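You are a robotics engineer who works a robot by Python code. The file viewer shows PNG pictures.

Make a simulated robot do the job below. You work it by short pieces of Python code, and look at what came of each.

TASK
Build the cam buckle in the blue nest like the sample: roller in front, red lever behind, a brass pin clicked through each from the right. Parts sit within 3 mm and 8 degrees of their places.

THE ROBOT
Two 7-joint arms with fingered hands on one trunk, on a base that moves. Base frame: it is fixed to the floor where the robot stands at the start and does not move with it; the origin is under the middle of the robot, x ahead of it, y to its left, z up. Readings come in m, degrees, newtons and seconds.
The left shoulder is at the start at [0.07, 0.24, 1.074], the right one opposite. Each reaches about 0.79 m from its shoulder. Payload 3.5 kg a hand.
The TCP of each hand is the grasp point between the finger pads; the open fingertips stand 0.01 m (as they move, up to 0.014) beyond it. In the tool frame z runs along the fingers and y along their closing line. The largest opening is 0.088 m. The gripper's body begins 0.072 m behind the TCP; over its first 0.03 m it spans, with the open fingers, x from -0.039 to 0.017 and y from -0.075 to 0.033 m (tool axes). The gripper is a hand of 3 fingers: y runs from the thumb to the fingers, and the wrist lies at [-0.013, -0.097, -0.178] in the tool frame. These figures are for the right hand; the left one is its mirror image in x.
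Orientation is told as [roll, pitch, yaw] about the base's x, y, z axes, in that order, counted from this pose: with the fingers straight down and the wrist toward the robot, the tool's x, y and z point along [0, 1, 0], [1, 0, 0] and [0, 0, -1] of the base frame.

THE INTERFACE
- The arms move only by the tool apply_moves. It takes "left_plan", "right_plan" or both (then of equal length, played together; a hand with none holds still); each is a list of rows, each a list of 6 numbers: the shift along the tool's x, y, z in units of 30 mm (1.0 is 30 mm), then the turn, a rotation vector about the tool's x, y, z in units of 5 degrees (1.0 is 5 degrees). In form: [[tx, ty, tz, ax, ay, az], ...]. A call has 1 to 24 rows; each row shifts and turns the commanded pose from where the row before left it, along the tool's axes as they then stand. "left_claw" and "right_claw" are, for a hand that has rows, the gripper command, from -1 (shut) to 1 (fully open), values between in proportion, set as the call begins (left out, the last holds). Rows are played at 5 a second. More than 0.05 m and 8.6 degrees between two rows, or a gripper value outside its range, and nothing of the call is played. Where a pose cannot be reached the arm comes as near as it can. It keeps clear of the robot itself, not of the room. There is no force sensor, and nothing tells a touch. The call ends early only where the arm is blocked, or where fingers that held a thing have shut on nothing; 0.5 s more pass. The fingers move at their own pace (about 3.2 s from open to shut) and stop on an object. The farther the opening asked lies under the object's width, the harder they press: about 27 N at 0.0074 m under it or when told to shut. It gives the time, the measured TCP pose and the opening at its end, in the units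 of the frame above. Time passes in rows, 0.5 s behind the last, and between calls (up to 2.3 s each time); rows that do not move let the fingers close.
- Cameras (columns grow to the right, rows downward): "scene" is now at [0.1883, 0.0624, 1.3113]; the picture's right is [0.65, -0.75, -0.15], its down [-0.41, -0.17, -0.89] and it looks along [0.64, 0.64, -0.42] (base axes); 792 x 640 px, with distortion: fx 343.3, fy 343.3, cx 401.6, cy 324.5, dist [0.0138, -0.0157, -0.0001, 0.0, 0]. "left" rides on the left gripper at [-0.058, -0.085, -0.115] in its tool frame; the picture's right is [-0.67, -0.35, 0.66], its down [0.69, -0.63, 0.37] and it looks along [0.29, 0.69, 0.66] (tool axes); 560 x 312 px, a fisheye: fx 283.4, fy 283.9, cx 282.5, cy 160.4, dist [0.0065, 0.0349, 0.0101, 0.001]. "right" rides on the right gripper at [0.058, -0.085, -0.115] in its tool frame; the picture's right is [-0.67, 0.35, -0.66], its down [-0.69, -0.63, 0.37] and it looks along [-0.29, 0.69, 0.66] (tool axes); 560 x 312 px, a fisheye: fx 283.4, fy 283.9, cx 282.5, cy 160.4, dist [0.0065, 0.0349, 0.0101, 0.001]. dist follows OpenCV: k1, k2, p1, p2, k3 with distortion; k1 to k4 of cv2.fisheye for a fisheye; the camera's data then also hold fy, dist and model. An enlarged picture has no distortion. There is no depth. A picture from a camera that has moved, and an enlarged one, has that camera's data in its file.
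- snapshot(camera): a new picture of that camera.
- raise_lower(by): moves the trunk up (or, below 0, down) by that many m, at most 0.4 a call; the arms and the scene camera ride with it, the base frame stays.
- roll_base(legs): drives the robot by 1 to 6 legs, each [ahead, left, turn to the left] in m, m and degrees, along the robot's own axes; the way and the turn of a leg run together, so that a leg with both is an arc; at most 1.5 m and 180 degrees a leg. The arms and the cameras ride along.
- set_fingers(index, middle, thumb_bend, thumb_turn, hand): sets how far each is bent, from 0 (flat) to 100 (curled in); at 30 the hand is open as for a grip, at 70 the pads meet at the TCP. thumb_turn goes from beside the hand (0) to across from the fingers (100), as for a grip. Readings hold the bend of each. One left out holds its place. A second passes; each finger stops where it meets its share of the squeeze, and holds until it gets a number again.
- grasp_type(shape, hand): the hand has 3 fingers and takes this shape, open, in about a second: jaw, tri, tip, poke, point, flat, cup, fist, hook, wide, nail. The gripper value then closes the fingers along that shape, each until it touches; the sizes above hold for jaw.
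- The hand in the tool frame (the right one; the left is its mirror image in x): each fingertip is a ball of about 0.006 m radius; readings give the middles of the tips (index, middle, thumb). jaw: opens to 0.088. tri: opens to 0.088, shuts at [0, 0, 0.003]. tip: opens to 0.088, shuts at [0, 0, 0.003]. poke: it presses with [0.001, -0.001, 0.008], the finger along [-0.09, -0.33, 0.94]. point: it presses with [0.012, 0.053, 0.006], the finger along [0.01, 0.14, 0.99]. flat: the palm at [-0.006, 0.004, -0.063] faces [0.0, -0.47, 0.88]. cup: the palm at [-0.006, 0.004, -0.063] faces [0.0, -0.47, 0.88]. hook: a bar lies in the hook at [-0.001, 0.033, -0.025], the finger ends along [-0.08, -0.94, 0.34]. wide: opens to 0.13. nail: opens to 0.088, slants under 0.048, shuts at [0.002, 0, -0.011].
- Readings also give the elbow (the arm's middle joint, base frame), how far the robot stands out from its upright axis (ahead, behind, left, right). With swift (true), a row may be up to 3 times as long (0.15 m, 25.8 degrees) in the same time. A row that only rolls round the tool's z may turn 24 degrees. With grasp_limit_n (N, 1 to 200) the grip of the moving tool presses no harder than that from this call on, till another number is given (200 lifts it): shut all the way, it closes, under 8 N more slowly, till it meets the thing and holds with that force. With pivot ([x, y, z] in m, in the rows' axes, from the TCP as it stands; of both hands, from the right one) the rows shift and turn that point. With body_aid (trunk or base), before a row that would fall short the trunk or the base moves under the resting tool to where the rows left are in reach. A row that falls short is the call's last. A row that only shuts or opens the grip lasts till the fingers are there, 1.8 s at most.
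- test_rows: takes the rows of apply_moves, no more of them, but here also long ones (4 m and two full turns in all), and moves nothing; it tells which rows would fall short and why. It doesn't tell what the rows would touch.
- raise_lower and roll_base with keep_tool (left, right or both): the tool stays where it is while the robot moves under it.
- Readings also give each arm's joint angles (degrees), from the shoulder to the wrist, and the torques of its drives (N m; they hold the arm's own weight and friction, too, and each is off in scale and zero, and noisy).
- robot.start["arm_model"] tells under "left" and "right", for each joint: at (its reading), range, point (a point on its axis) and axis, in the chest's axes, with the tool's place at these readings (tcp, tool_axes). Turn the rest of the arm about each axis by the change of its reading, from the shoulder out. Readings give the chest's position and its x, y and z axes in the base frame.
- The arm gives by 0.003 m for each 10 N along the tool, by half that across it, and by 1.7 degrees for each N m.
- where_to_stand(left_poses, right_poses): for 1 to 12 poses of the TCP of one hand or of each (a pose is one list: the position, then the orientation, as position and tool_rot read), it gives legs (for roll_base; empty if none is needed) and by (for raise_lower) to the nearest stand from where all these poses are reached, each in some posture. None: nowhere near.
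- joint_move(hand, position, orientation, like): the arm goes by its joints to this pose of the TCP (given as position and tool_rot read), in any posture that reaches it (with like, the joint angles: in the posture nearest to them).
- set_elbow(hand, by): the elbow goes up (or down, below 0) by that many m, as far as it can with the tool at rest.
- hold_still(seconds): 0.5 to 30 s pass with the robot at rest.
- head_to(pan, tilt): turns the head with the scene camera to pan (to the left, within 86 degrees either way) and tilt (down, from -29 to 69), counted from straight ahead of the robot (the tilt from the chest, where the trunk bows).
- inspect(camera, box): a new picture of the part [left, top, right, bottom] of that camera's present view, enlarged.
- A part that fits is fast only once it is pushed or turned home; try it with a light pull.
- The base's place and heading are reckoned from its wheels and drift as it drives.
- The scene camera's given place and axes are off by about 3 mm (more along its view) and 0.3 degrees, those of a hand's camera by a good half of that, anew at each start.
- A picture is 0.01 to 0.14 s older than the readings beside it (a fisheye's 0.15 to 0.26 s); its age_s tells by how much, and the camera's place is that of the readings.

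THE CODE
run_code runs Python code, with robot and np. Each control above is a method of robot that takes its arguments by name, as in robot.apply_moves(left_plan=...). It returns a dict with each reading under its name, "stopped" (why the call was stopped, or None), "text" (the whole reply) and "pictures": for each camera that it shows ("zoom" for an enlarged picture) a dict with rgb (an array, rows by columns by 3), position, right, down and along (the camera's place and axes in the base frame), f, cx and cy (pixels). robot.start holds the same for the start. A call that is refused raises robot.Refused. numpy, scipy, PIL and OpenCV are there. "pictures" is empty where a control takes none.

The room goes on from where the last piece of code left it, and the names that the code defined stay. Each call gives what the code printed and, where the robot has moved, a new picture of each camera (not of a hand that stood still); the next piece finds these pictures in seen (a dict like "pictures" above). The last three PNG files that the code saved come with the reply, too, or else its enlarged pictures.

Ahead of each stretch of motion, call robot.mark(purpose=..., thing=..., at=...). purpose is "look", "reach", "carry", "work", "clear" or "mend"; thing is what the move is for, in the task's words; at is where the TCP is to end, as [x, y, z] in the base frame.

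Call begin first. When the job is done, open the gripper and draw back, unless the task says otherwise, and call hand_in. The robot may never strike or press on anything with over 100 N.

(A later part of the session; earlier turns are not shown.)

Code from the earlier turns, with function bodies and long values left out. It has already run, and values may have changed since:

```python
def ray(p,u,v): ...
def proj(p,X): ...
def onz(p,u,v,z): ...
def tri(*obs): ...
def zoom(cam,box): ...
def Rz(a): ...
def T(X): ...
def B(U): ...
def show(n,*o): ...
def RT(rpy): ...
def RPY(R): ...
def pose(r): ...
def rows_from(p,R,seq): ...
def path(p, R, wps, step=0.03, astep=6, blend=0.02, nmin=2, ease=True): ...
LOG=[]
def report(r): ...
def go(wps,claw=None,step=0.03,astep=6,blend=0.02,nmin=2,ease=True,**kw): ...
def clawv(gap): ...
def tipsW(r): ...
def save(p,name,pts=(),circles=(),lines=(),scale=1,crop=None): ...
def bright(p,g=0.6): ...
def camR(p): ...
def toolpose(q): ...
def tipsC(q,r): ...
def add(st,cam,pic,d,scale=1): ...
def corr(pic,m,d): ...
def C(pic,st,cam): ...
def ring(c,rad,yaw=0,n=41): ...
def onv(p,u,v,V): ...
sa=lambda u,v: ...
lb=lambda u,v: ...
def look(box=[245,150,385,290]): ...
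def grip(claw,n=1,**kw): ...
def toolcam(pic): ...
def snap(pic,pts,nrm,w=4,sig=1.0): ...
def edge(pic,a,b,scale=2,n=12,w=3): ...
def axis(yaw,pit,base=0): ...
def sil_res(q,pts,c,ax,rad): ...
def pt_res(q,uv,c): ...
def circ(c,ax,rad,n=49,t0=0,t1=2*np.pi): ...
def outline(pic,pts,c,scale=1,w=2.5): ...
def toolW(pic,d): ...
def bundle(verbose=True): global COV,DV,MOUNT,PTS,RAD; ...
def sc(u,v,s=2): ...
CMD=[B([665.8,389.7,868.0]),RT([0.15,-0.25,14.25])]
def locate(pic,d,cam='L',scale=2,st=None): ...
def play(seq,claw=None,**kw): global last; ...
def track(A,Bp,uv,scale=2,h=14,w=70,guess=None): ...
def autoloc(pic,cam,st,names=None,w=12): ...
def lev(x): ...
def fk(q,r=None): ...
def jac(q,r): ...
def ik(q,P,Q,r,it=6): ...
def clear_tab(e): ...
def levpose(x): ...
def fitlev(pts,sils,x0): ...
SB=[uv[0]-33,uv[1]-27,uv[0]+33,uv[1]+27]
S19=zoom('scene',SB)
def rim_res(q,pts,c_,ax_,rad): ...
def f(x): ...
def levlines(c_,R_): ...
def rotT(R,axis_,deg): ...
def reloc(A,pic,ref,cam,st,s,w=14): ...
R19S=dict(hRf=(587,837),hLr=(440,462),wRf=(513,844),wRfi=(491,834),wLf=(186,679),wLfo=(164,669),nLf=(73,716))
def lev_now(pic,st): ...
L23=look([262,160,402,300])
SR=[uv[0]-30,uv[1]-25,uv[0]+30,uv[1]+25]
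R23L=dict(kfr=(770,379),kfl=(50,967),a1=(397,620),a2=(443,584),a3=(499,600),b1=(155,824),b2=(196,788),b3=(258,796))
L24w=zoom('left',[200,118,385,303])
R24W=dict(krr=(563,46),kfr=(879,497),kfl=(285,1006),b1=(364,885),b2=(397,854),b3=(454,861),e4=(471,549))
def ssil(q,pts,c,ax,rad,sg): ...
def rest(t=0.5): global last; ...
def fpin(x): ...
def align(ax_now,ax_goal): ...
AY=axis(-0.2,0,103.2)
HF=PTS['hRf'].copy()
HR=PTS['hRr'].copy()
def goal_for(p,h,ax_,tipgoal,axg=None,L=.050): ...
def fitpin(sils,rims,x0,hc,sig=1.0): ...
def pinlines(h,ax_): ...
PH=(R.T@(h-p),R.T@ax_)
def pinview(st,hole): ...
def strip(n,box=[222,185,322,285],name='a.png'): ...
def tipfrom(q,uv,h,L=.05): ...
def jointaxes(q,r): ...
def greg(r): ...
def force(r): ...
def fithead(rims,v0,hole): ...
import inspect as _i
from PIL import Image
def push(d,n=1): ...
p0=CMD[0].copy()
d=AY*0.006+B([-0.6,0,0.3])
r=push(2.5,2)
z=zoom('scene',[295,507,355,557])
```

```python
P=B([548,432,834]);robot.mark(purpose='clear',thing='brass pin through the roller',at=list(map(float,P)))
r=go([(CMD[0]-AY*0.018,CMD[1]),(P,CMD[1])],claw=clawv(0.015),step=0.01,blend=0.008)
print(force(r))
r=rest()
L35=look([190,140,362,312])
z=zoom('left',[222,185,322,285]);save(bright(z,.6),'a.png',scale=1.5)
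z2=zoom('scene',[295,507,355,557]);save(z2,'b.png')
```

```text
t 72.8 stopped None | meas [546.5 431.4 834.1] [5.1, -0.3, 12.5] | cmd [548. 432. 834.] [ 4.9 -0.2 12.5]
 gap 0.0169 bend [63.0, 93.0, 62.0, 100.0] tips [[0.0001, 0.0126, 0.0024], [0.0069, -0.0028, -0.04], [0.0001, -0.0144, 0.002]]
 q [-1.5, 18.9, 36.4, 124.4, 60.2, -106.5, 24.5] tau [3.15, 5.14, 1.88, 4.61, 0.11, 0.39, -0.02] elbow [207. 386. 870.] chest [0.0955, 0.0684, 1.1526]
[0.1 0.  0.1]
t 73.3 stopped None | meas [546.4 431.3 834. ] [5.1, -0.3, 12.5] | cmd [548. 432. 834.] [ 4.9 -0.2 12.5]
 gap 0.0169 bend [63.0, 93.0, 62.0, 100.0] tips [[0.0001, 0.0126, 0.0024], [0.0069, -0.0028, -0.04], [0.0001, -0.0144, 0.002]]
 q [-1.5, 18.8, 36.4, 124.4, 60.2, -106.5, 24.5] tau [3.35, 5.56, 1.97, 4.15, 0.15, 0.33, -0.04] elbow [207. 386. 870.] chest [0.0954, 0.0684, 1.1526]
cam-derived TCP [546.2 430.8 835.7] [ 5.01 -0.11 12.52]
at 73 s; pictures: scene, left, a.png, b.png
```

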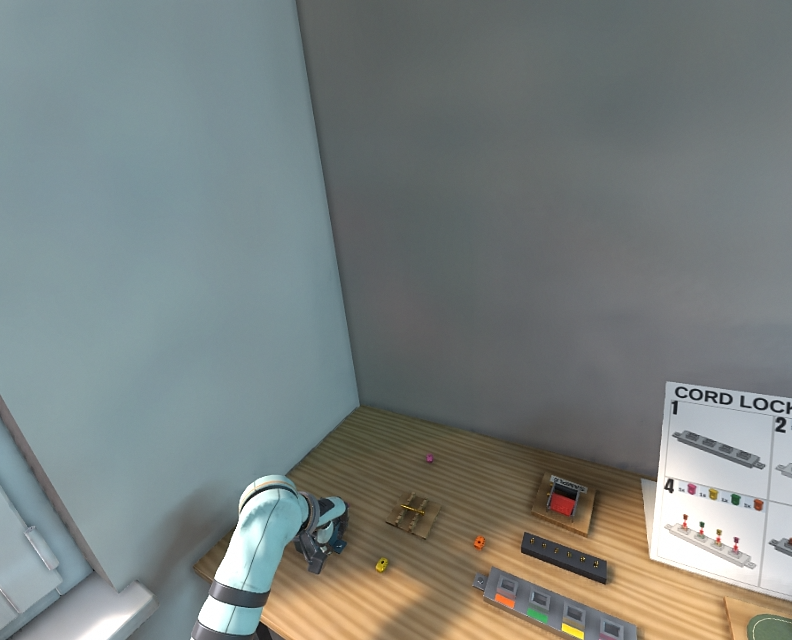

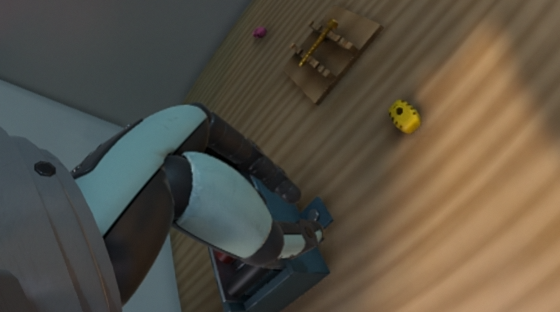

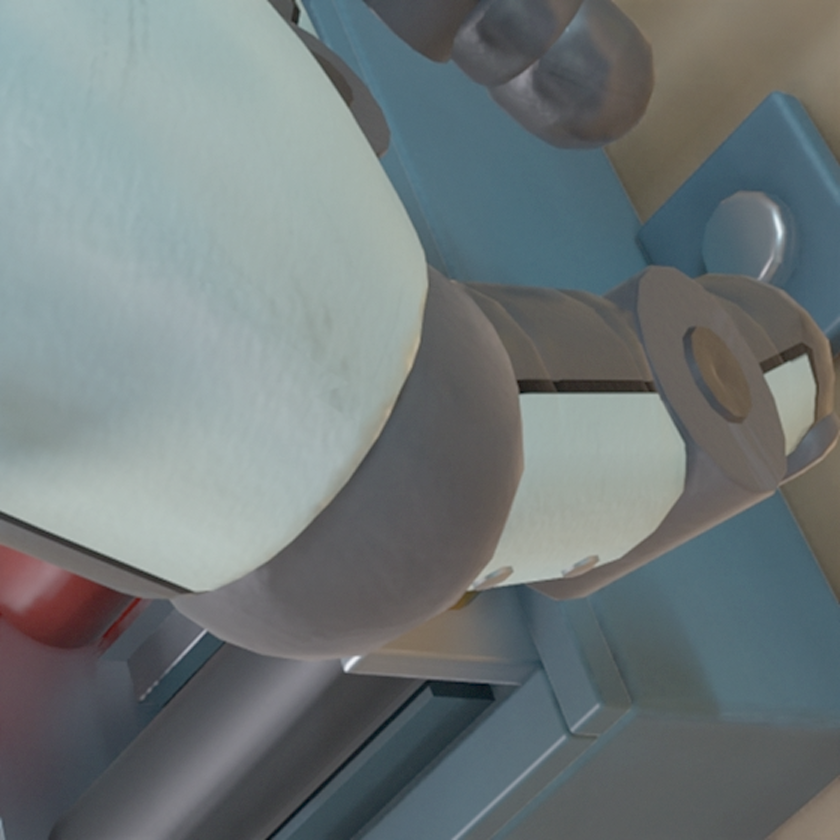

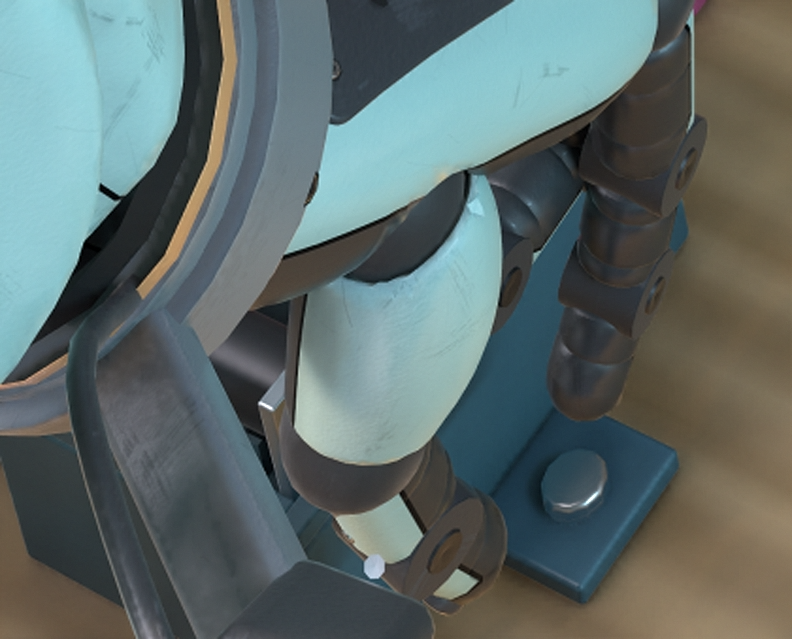

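```python
for i,(r_,p_,R_) in enumerate(LOG):
    if r_['time_s']>30: print(i,r_['time_s'],np.round(T(p_),1),np.round(RPY(R_),1),'meas',np.round(T(pose(r_)[0]),1),r_['left_finger_gap'],np.round(np.array(r_['left_fingertips'])[[0,2]]*1000,1).tolist())
s=robot.snapshot(camera='right');Image.fromarray(s['pictures']['right']['rgb']).resize((1120,624)).save('a.png')
S35=zoom('scene',SR);save(S35,'b.png')
L35r=zoom('left',[285,5,385,105]);save(bright(L35r,.6),'c.png',scale=1.5)
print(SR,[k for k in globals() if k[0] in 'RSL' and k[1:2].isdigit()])
print({k:np.round(T(v),1).tolist() for k,v in PTS.items()})
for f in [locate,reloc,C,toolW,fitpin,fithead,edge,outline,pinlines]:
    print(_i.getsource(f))
```

```text
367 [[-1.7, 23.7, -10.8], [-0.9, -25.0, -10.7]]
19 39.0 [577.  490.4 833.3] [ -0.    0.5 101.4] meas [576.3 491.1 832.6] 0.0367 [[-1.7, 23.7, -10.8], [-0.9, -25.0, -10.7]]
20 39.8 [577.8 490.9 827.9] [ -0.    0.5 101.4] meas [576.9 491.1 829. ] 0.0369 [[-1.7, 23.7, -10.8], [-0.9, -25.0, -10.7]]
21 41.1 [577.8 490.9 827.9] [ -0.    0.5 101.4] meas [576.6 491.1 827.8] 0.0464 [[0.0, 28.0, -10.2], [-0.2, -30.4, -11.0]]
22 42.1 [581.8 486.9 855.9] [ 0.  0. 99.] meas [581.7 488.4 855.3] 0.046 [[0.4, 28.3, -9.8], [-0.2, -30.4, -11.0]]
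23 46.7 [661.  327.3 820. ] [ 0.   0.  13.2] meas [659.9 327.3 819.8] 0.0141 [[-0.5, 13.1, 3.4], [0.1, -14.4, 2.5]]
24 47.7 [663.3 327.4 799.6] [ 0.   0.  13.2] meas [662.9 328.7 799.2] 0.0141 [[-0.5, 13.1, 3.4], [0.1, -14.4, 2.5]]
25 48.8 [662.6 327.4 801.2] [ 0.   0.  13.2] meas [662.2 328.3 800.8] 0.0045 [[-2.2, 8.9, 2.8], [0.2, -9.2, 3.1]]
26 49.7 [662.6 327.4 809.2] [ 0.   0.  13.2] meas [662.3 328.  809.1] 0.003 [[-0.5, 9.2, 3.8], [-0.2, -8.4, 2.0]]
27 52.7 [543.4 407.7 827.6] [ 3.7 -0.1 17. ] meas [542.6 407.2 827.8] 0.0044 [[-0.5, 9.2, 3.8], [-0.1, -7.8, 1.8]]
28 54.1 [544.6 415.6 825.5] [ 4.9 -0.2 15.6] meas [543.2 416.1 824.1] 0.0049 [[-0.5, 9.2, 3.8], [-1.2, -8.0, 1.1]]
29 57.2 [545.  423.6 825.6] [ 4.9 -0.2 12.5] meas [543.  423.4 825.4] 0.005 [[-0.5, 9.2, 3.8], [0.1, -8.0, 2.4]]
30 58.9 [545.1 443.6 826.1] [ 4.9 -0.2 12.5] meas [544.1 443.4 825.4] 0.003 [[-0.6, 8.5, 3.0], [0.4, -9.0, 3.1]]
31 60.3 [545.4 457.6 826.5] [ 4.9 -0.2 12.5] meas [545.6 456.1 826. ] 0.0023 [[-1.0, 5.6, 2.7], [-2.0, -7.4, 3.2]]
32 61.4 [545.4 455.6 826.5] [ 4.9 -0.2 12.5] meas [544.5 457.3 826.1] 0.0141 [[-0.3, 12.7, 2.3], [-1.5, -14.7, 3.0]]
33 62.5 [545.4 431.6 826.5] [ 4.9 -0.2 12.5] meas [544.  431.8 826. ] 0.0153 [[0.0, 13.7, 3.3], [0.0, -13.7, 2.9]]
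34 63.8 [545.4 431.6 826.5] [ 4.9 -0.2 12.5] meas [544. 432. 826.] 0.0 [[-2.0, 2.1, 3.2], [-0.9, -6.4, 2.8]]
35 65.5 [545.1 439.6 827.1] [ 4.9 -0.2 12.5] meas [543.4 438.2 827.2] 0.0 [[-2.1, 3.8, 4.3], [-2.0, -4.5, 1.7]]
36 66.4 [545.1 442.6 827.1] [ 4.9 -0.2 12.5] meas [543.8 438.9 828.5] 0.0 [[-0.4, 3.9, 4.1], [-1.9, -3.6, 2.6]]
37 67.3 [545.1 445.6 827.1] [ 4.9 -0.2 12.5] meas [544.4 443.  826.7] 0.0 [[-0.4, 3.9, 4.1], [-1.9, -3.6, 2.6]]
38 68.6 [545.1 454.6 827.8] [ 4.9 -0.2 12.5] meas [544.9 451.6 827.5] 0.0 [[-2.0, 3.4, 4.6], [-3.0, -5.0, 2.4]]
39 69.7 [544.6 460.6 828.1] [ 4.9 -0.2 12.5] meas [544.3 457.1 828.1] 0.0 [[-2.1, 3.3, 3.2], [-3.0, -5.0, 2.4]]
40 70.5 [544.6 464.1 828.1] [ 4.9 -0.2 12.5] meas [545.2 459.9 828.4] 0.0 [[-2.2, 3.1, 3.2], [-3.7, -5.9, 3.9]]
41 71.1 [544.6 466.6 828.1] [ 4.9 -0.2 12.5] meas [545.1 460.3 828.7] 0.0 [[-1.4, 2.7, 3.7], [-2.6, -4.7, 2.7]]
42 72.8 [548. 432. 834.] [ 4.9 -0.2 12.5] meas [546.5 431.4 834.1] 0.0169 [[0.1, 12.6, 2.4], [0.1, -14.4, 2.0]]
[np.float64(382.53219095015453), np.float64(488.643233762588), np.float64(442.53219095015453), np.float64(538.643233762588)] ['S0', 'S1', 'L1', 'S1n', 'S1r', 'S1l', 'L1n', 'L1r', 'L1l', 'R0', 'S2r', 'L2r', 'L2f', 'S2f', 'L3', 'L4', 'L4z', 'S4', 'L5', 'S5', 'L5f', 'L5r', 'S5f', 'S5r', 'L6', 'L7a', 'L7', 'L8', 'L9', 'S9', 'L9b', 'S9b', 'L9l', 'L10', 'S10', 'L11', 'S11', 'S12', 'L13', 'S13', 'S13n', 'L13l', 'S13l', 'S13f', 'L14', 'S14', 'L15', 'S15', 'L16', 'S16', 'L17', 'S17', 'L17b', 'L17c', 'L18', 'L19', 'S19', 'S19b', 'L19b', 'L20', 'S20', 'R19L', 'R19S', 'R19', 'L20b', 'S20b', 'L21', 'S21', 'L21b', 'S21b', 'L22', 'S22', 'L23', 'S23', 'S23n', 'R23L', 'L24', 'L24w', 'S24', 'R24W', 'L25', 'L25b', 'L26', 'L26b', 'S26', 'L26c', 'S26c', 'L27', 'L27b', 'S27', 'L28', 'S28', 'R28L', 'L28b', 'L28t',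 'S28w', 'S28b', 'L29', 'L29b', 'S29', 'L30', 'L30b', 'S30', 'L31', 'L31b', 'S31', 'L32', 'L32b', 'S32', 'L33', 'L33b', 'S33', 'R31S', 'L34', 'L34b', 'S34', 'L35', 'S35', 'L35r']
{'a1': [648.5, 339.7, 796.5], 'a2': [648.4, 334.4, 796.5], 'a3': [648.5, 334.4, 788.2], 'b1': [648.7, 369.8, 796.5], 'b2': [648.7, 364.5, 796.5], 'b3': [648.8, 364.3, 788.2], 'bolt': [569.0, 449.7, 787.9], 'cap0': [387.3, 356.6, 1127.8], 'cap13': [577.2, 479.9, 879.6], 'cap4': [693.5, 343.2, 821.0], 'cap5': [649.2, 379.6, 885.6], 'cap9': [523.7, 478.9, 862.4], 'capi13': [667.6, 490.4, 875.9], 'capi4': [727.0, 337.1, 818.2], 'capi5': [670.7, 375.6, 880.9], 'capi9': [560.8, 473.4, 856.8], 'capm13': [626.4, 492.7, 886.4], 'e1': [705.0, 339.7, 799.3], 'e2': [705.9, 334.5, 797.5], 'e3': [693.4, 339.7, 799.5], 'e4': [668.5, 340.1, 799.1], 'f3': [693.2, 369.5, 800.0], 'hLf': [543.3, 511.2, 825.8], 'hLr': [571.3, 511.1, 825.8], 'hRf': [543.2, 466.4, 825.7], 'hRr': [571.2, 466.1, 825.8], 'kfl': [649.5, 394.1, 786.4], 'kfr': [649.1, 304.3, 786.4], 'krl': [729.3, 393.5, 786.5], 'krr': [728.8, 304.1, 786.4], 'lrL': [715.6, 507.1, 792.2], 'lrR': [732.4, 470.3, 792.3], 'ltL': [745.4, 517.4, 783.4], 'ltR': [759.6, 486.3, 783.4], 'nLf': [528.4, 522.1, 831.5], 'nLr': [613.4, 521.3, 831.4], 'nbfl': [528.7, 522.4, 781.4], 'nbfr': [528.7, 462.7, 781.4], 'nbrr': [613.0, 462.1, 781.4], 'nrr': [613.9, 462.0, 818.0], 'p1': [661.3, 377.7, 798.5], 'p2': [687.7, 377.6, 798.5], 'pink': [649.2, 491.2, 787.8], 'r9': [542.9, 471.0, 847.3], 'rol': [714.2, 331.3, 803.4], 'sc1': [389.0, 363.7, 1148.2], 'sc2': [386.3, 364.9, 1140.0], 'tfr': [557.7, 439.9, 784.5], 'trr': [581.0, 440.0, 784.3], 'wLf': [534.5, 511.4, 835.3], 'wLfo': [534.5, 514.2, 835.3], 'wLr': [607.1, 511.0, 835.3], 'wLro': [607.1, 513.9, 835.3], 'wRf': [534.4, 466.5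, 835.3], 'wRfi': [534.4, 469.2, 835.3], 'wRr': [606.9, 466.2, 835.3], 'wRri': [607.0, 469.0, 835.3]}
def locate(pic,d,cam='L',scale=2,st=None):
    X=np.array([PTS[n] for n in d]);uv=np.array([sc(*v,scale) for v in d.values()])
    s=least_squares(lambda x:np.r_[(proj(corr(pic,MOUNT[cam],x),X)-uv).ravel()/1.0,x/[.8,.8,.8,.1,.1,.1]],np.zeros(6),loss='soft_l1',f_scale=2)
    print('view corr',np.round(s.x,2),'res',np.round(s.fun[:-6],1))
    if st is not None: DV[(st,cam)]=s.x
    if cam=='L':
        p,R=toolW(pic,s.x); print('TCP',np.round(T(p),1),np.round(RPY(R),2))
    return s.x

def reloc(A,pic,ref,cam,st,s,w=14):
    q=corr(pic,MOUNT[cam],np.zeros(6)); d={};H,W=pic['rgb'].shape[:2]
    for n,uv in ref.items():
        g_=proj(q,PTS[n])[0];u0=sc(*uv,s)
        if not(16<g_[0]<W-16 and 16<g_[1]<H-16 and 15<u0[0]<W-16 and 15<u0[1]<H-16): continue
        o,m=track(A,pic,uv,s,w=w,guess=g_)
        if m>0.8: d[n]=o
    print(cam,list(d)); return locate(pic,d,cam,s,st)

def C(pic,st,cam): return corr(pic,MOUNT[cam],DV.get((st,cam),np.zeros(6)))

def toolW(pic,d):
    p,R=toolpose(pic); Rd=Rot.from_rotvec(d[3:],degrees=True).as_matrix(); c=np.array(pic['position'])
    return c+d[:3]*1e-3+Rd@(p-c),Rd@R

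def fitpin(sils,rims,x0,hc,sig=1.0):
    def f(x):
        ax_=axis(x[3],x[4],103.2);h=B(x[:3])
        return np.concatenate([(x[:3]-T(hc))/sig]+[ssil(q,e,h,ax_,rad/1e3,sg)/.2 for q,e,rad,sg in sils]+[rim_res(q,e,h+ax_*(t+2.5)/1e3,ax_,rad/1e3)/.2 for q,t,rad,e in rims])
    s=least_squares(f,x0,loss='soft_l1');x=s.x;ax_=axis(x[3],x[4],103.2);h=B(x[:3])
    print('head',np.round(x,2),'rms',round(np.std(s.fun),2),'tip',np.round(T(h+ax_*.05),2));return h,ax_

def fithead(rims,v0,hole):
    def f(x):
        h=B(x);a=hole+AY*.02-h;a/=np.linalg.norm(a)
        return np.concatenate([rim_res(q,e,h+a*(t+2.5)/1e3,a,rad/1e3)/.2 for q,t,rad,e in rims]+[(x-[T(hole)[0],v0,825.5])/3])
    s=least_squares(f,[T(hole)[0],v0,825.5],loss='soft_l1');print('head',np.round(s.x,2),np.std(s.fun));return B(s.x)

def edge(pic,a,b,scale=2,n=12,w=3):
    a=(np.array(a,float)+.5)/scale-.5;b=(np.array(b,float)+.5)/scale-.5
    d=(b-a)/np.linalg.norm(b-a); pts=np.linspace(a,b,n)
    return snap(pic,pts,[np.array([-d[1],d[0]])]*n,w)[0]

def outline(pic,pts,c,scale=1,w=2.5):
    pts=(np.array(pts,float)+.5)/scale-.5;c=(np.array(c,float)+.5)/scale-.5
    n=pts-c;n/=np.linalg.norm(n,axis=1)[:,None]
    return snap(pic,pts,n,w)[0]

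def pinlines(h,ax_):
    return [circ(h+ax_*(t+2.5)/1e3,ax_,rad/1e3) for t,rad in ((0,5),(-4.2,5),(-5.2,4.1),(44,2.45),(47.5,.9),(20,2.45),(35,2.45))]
at 73 s; pictures: a.png, b.png, c.png
```

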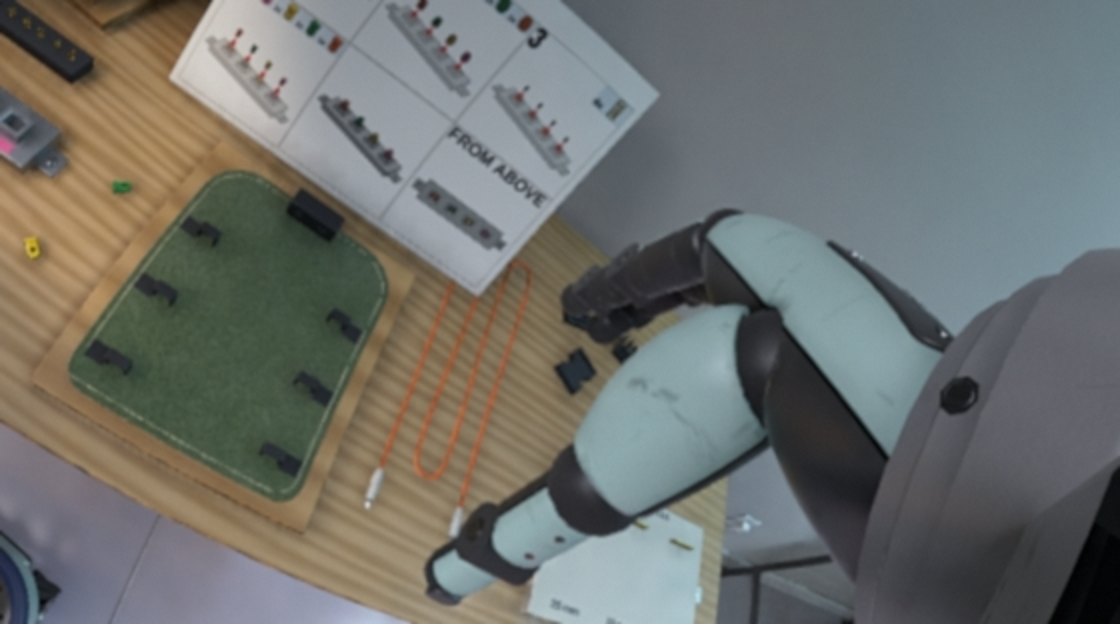

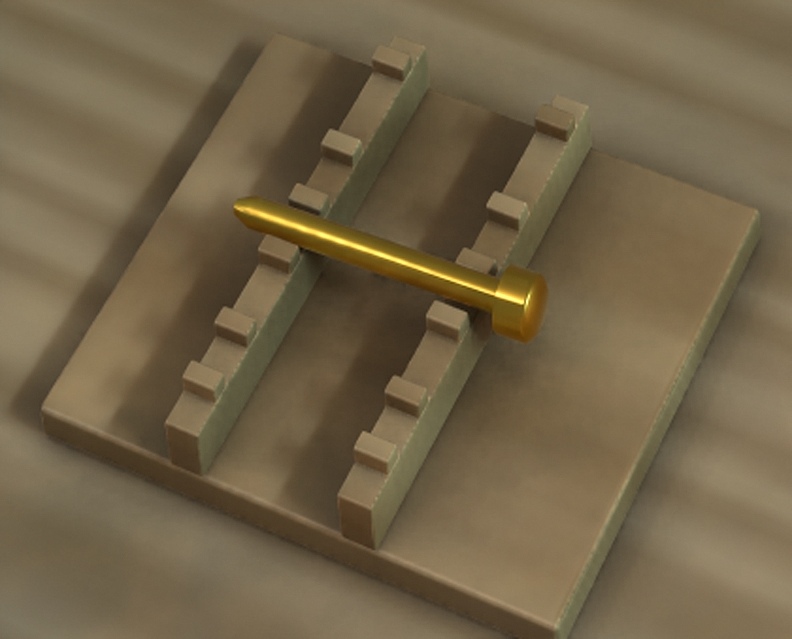

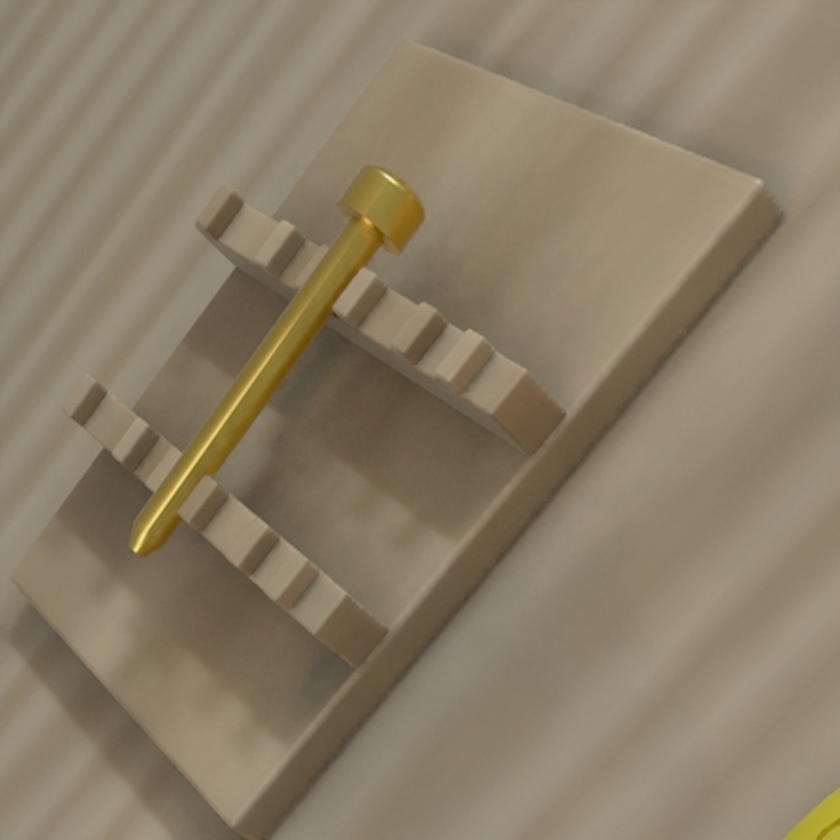

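```python
locate(S35,dict(kfl=(42,410),kfr=(557,627),krr=(760,211),krl=(277,33),a1=(339,495),a2=(372,510),a3=(375,549),b1=(166,425),b2=(197,438),b3=(203,476)),'S',1,35)
locate(L35r,dict(kfr=(762,180),krr=(407,41),kfl=(232,822),krl=(12,578),a2=(524,368),a1=(492,401),a3=(566,414),b2=(344,592),b1=(315,632),b3=(388,633)),'L',1.5,35)
qs=C(S35,35,'S');ql=C(L35r,35,'L')
h2=B([685.8,327.4,799]);a2=B([0,1000,0])
save(qs,'a.png',scale=1.5,lines=pinlines(h2,a2));save(bright(ql,.6),'b.png',scale=2,lines=pinlines(h2,a2))
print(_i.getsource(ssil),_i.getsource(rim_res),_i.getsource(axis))
print(T(AY),T(HR),PH)
```

```text
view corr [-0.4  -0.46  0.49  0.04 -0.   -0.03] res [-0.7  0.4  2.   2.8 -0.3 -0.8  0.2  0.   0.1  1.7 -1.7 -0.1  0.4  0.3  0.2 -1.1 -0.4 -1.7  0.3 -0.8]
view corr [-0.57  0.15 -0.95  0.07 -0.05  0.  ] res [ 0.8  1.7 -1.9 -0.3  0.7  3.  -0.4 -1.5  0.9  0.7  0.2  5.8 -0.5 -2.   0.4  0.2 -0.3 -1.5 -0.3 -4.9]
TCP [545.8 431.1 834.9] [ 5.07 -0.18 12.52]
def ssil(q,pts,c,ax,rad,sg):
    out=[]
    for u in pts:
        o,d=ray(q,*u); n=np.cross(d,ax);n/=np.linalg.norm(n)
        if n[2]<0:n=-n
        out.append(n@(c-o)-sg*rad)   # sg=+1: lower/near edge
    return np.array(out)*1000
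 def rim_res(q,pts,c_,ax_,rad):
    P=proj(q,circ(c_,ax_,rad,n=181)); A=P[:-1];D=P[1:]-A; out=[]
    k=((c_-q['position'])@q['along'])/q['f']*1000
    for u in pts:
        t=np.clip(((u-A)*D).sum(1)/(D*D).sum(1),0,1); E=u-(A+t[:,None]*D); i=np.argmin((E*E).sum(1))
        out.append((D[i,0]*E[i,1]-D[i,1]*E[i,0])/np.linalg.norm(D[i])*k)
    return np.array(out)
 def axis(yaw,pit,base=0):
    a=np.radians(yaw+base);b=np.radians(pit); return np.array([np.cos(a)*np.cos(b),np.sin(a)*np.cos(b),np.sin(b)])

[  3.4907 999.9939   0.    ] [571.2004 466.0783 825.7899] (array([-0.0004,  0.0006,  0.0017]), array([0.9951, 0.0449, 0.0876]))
at 73 s; pictures: a.png, b.png
```

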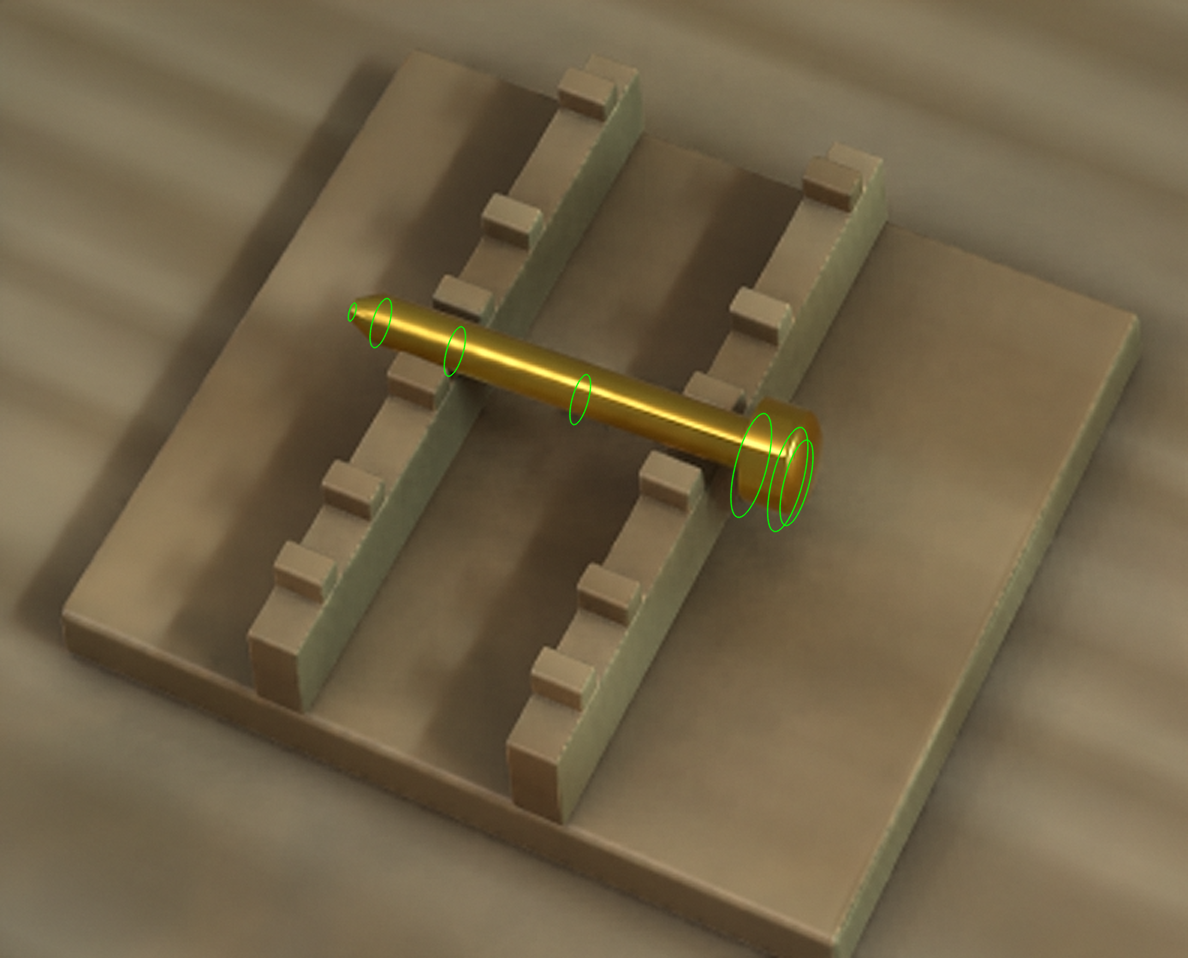

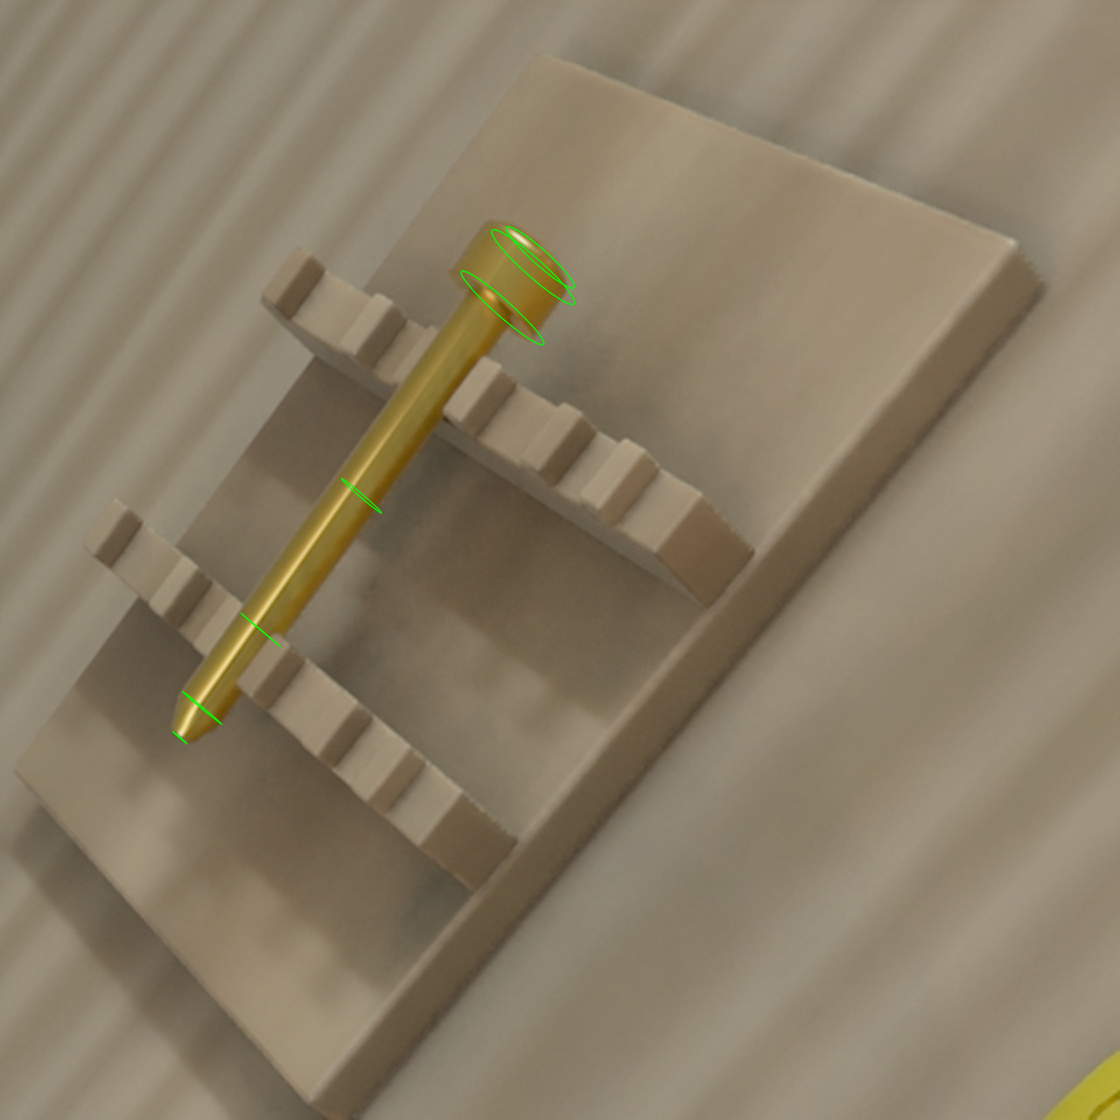

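```python
h2=B([687.8,327.3,799]);a2=axis(2.3,0,103.2)
Q3=RT([0,0,16.0])
robot.mark(purpose='reach',thing='second brass pin',at=list(map(float,B([688.2,327.3,801.5]))))
r=go([(B([672,338,836]),Q3),(B([688.9,327.0,816]),Q3)],step=0.028,blend=0.02)
r=rest()
L36=look([262,160,402,300])
try: reloc(L23,L36,R23L,'L',36,2)
except Exception as e: print(e)
save(bright(C(L36,36,'L'),.6),'a.png',scale=2,lines=pinlines(h2,a2),pts=[PTS[k] for k in ['a1','a2','a3','e1','e2','e3','e4','krr','kfr']])
S36=zoom('scene',SB);save(S36,'b.png')
```

```text
t 75.4 stopped None | meas [688.5 327.1 816.7] [0.0, 0.3, 16.0] | cmd [688.9 327.  816. ] [ 0.  0. 16.]
 gap 0.0169 bend [63.0, 93.0, 62.0, 100.0] tips [[0.0001, 0.0126, 0.0024], [0.0069, -0.0028, -0.04], [0.0001, -0.0144, 0.002]]
 q [22.0, 17.5, 21.3, 101.1, 41.3, -99.6, 34.0] tau [8.22, 5.38, 1.16, 5.14, 0.11, 0.42, -0.06] elbow [328. 334. 880.] chest [0.096, 0.0682, 1.1531]
t 75.9 stopped None | meas [688.3 327.4 816.7] [0.0, 0.2, 16.0] | cmd [688.9 327.  816. ] [ 0.  0. 16.]
 gap 0.0169 bend [63.0, 93.0, 62.0, 100.0] tips [[0.0001, 0.0126, 0.0024], [0.0069, -0.0028, -0.04], [0.0001, -0.0144, 0.002]]
 q [21.9, 17.5, 21.3, 101.2, 41.3, -99.6, 34.0] tau [8.44, 4.98, 1.24, 4.98, 0.14, 0.33, -0.03] elbow [328. 334. 880.] chest [0.096, 0.0682, 1.1531]
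cam-derived TCP [688.1 327.4 818.4] [-0.03  0.17 16.09]
L ['kfr', 'a3']
view corr [-0.73 -0.97 -0.43 -0.04  0.03  0.01] res [ 0.1 -0.1  0.1  0.1]
TCP [687.1 326.5 817.9] [-0.06  0.21 16.1 ]
at 76 s; pictures: scene, left, a.png, b.png
```

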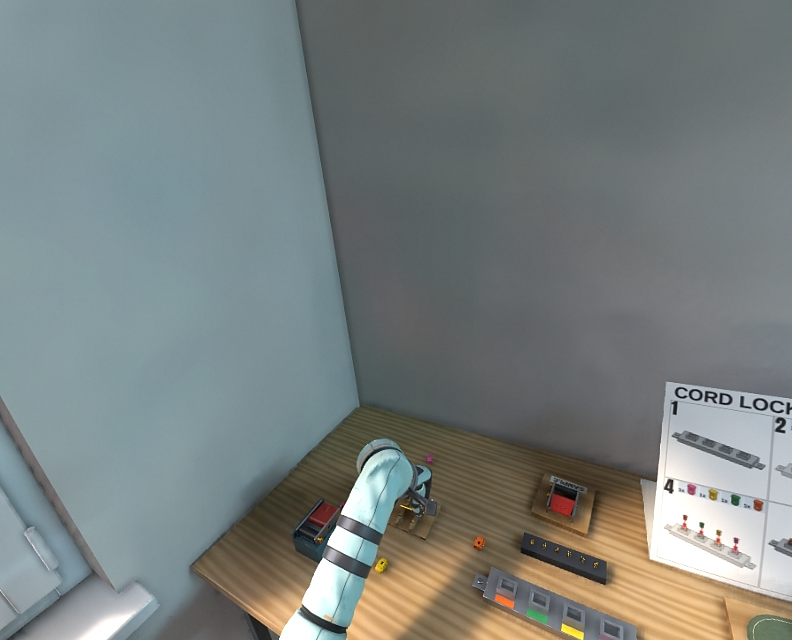

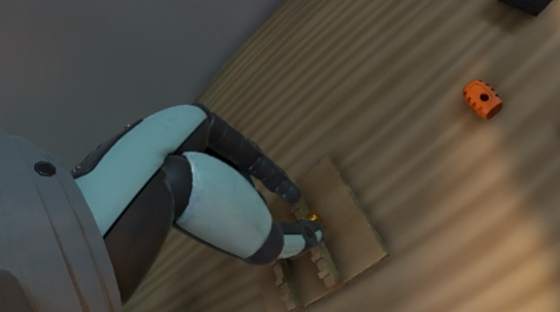

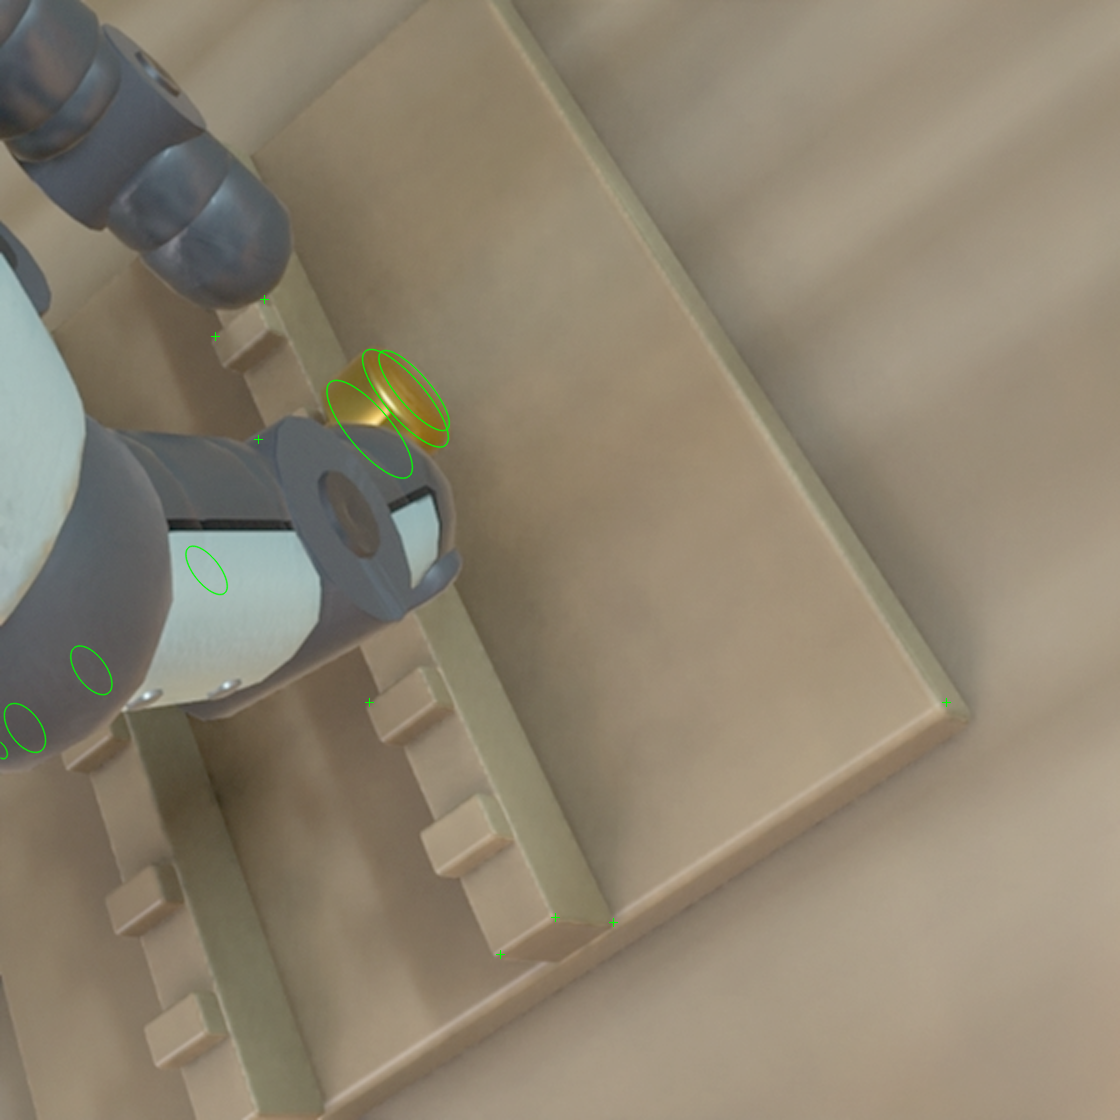

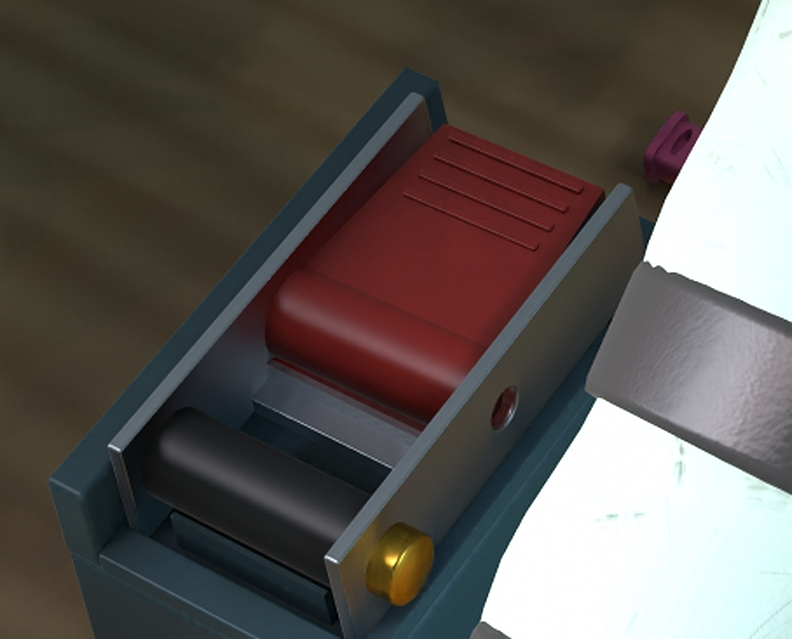

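```python
reloc(S19,S36,R19S,'S',36,1.5)
S36b=zoom('scene',[303,528,331,551])
hh=HF-AY*0.0025
save(bright(C(S36b,36,'S'),.55),'a.png',scale=1.3,lines=pinlines(hh,AY)[:3],pts=[PTS['wRf'],PTS['wRfi']])
save(bright(C(S36b,36,'S'),.55),'b.png',scale=1.3)
Ss=zoom('scene',[535,470,595,525]);save(bright(Ss,.7),'c.png')
print(T(hh))
```

```text
S ['wRf', 'wRfi', 'wLf', 'wLfo', 'nLf']
view corr [ 0.   -0.27  0.07  0.    0.01 -0.  ] res [ 0.3  0.1  0.9  0.  -0.9  0.7  0.7  0.7 -1.  -2.4]
[543.2221 463.8505 825.712 ]
at 76 s; pictures: a.png, b.png, c.png
```

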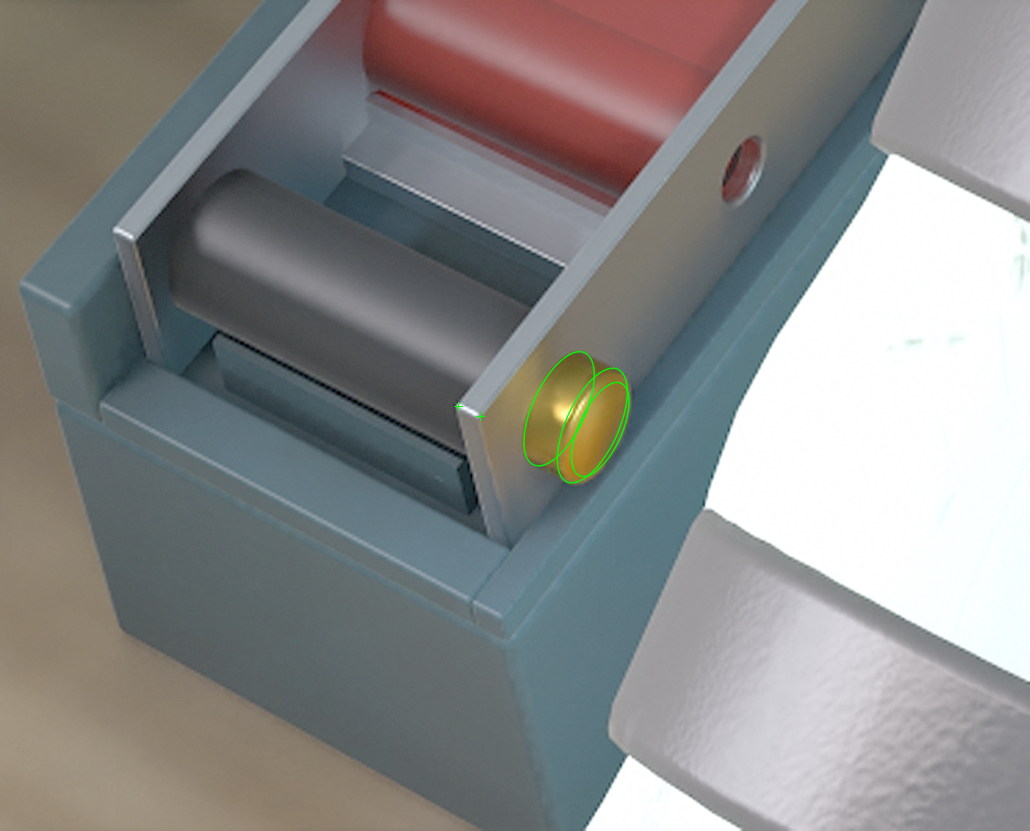

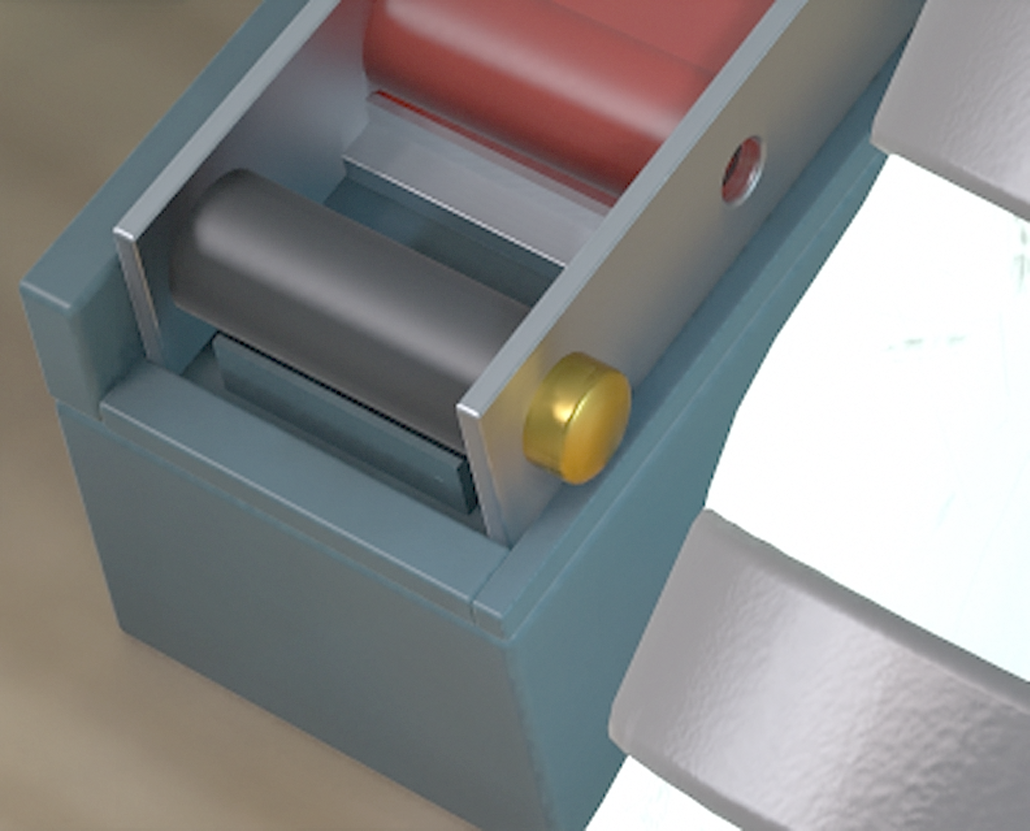

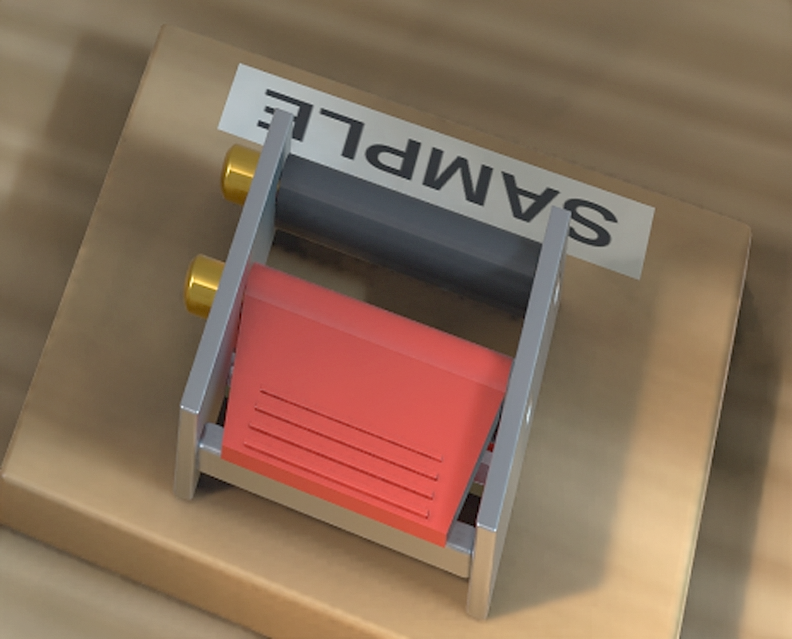

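```python
r=go([(B([689.1,327.3,800.8]),Q3)],step=0.007)
L37=look([200,118,385,303])
try: reloc(L24w,L37,R24W,'L',37,2)
except Exception as e: print(e)
L37b=zoom('left',[262,160,402,300])
save(bright(C(L37b,37,'L'),.6),'a.png',scale=2,lines=pinlines(h2,a2),pts=[PTS[k] for k in ['a1','a2','a3','e1','e2','e3','e4','krr','kfr','b1','b2','b3']])
p,R=toolW(L37,DV[(37,'L')]);print('head in tool',np.round(R.T@(h2-p)*1000,1))
```

```text
t 77.0 stopped None | meas [687.5 328.1 800.2] [0.0, 0.2, 16.0] | cmd [689.1 327.3 800.8] [ 0.  0. 16.]
 gap 0.0169 bend [63.0, 93.0, 62.0, 100.0] tips [[0.0001, 0.0126, 0.0024], [0.0069, -0.0028, -0.04], [0.0001, -0.0144, 0.002]]
 q [20.9, 17.4, 20.4, 99.4, 39.7, -95.8, 32.7] tau [8.24, 4.48, 1.19, 5.19, 0.12, 0.35, -0.05] elbow [324. 334. 876.] chest [0.0951, 0.0694, 1.1523]
cam-derived TCP [688.6 327.1 802.5] [ 0.03  0.2  16.03]
L ['krr', 'kfr']
view corr [-0.57  0.   -0.2  -0.    0.02  0.01] res [0.  0.  0.  0.1]
TCP [687.9 327.2 802.3] [ 0.03  0.22 16.04]
head in tool [ 0.1 -0.1  3.3]
at 77 s; pictures: scene, left, a.png
```

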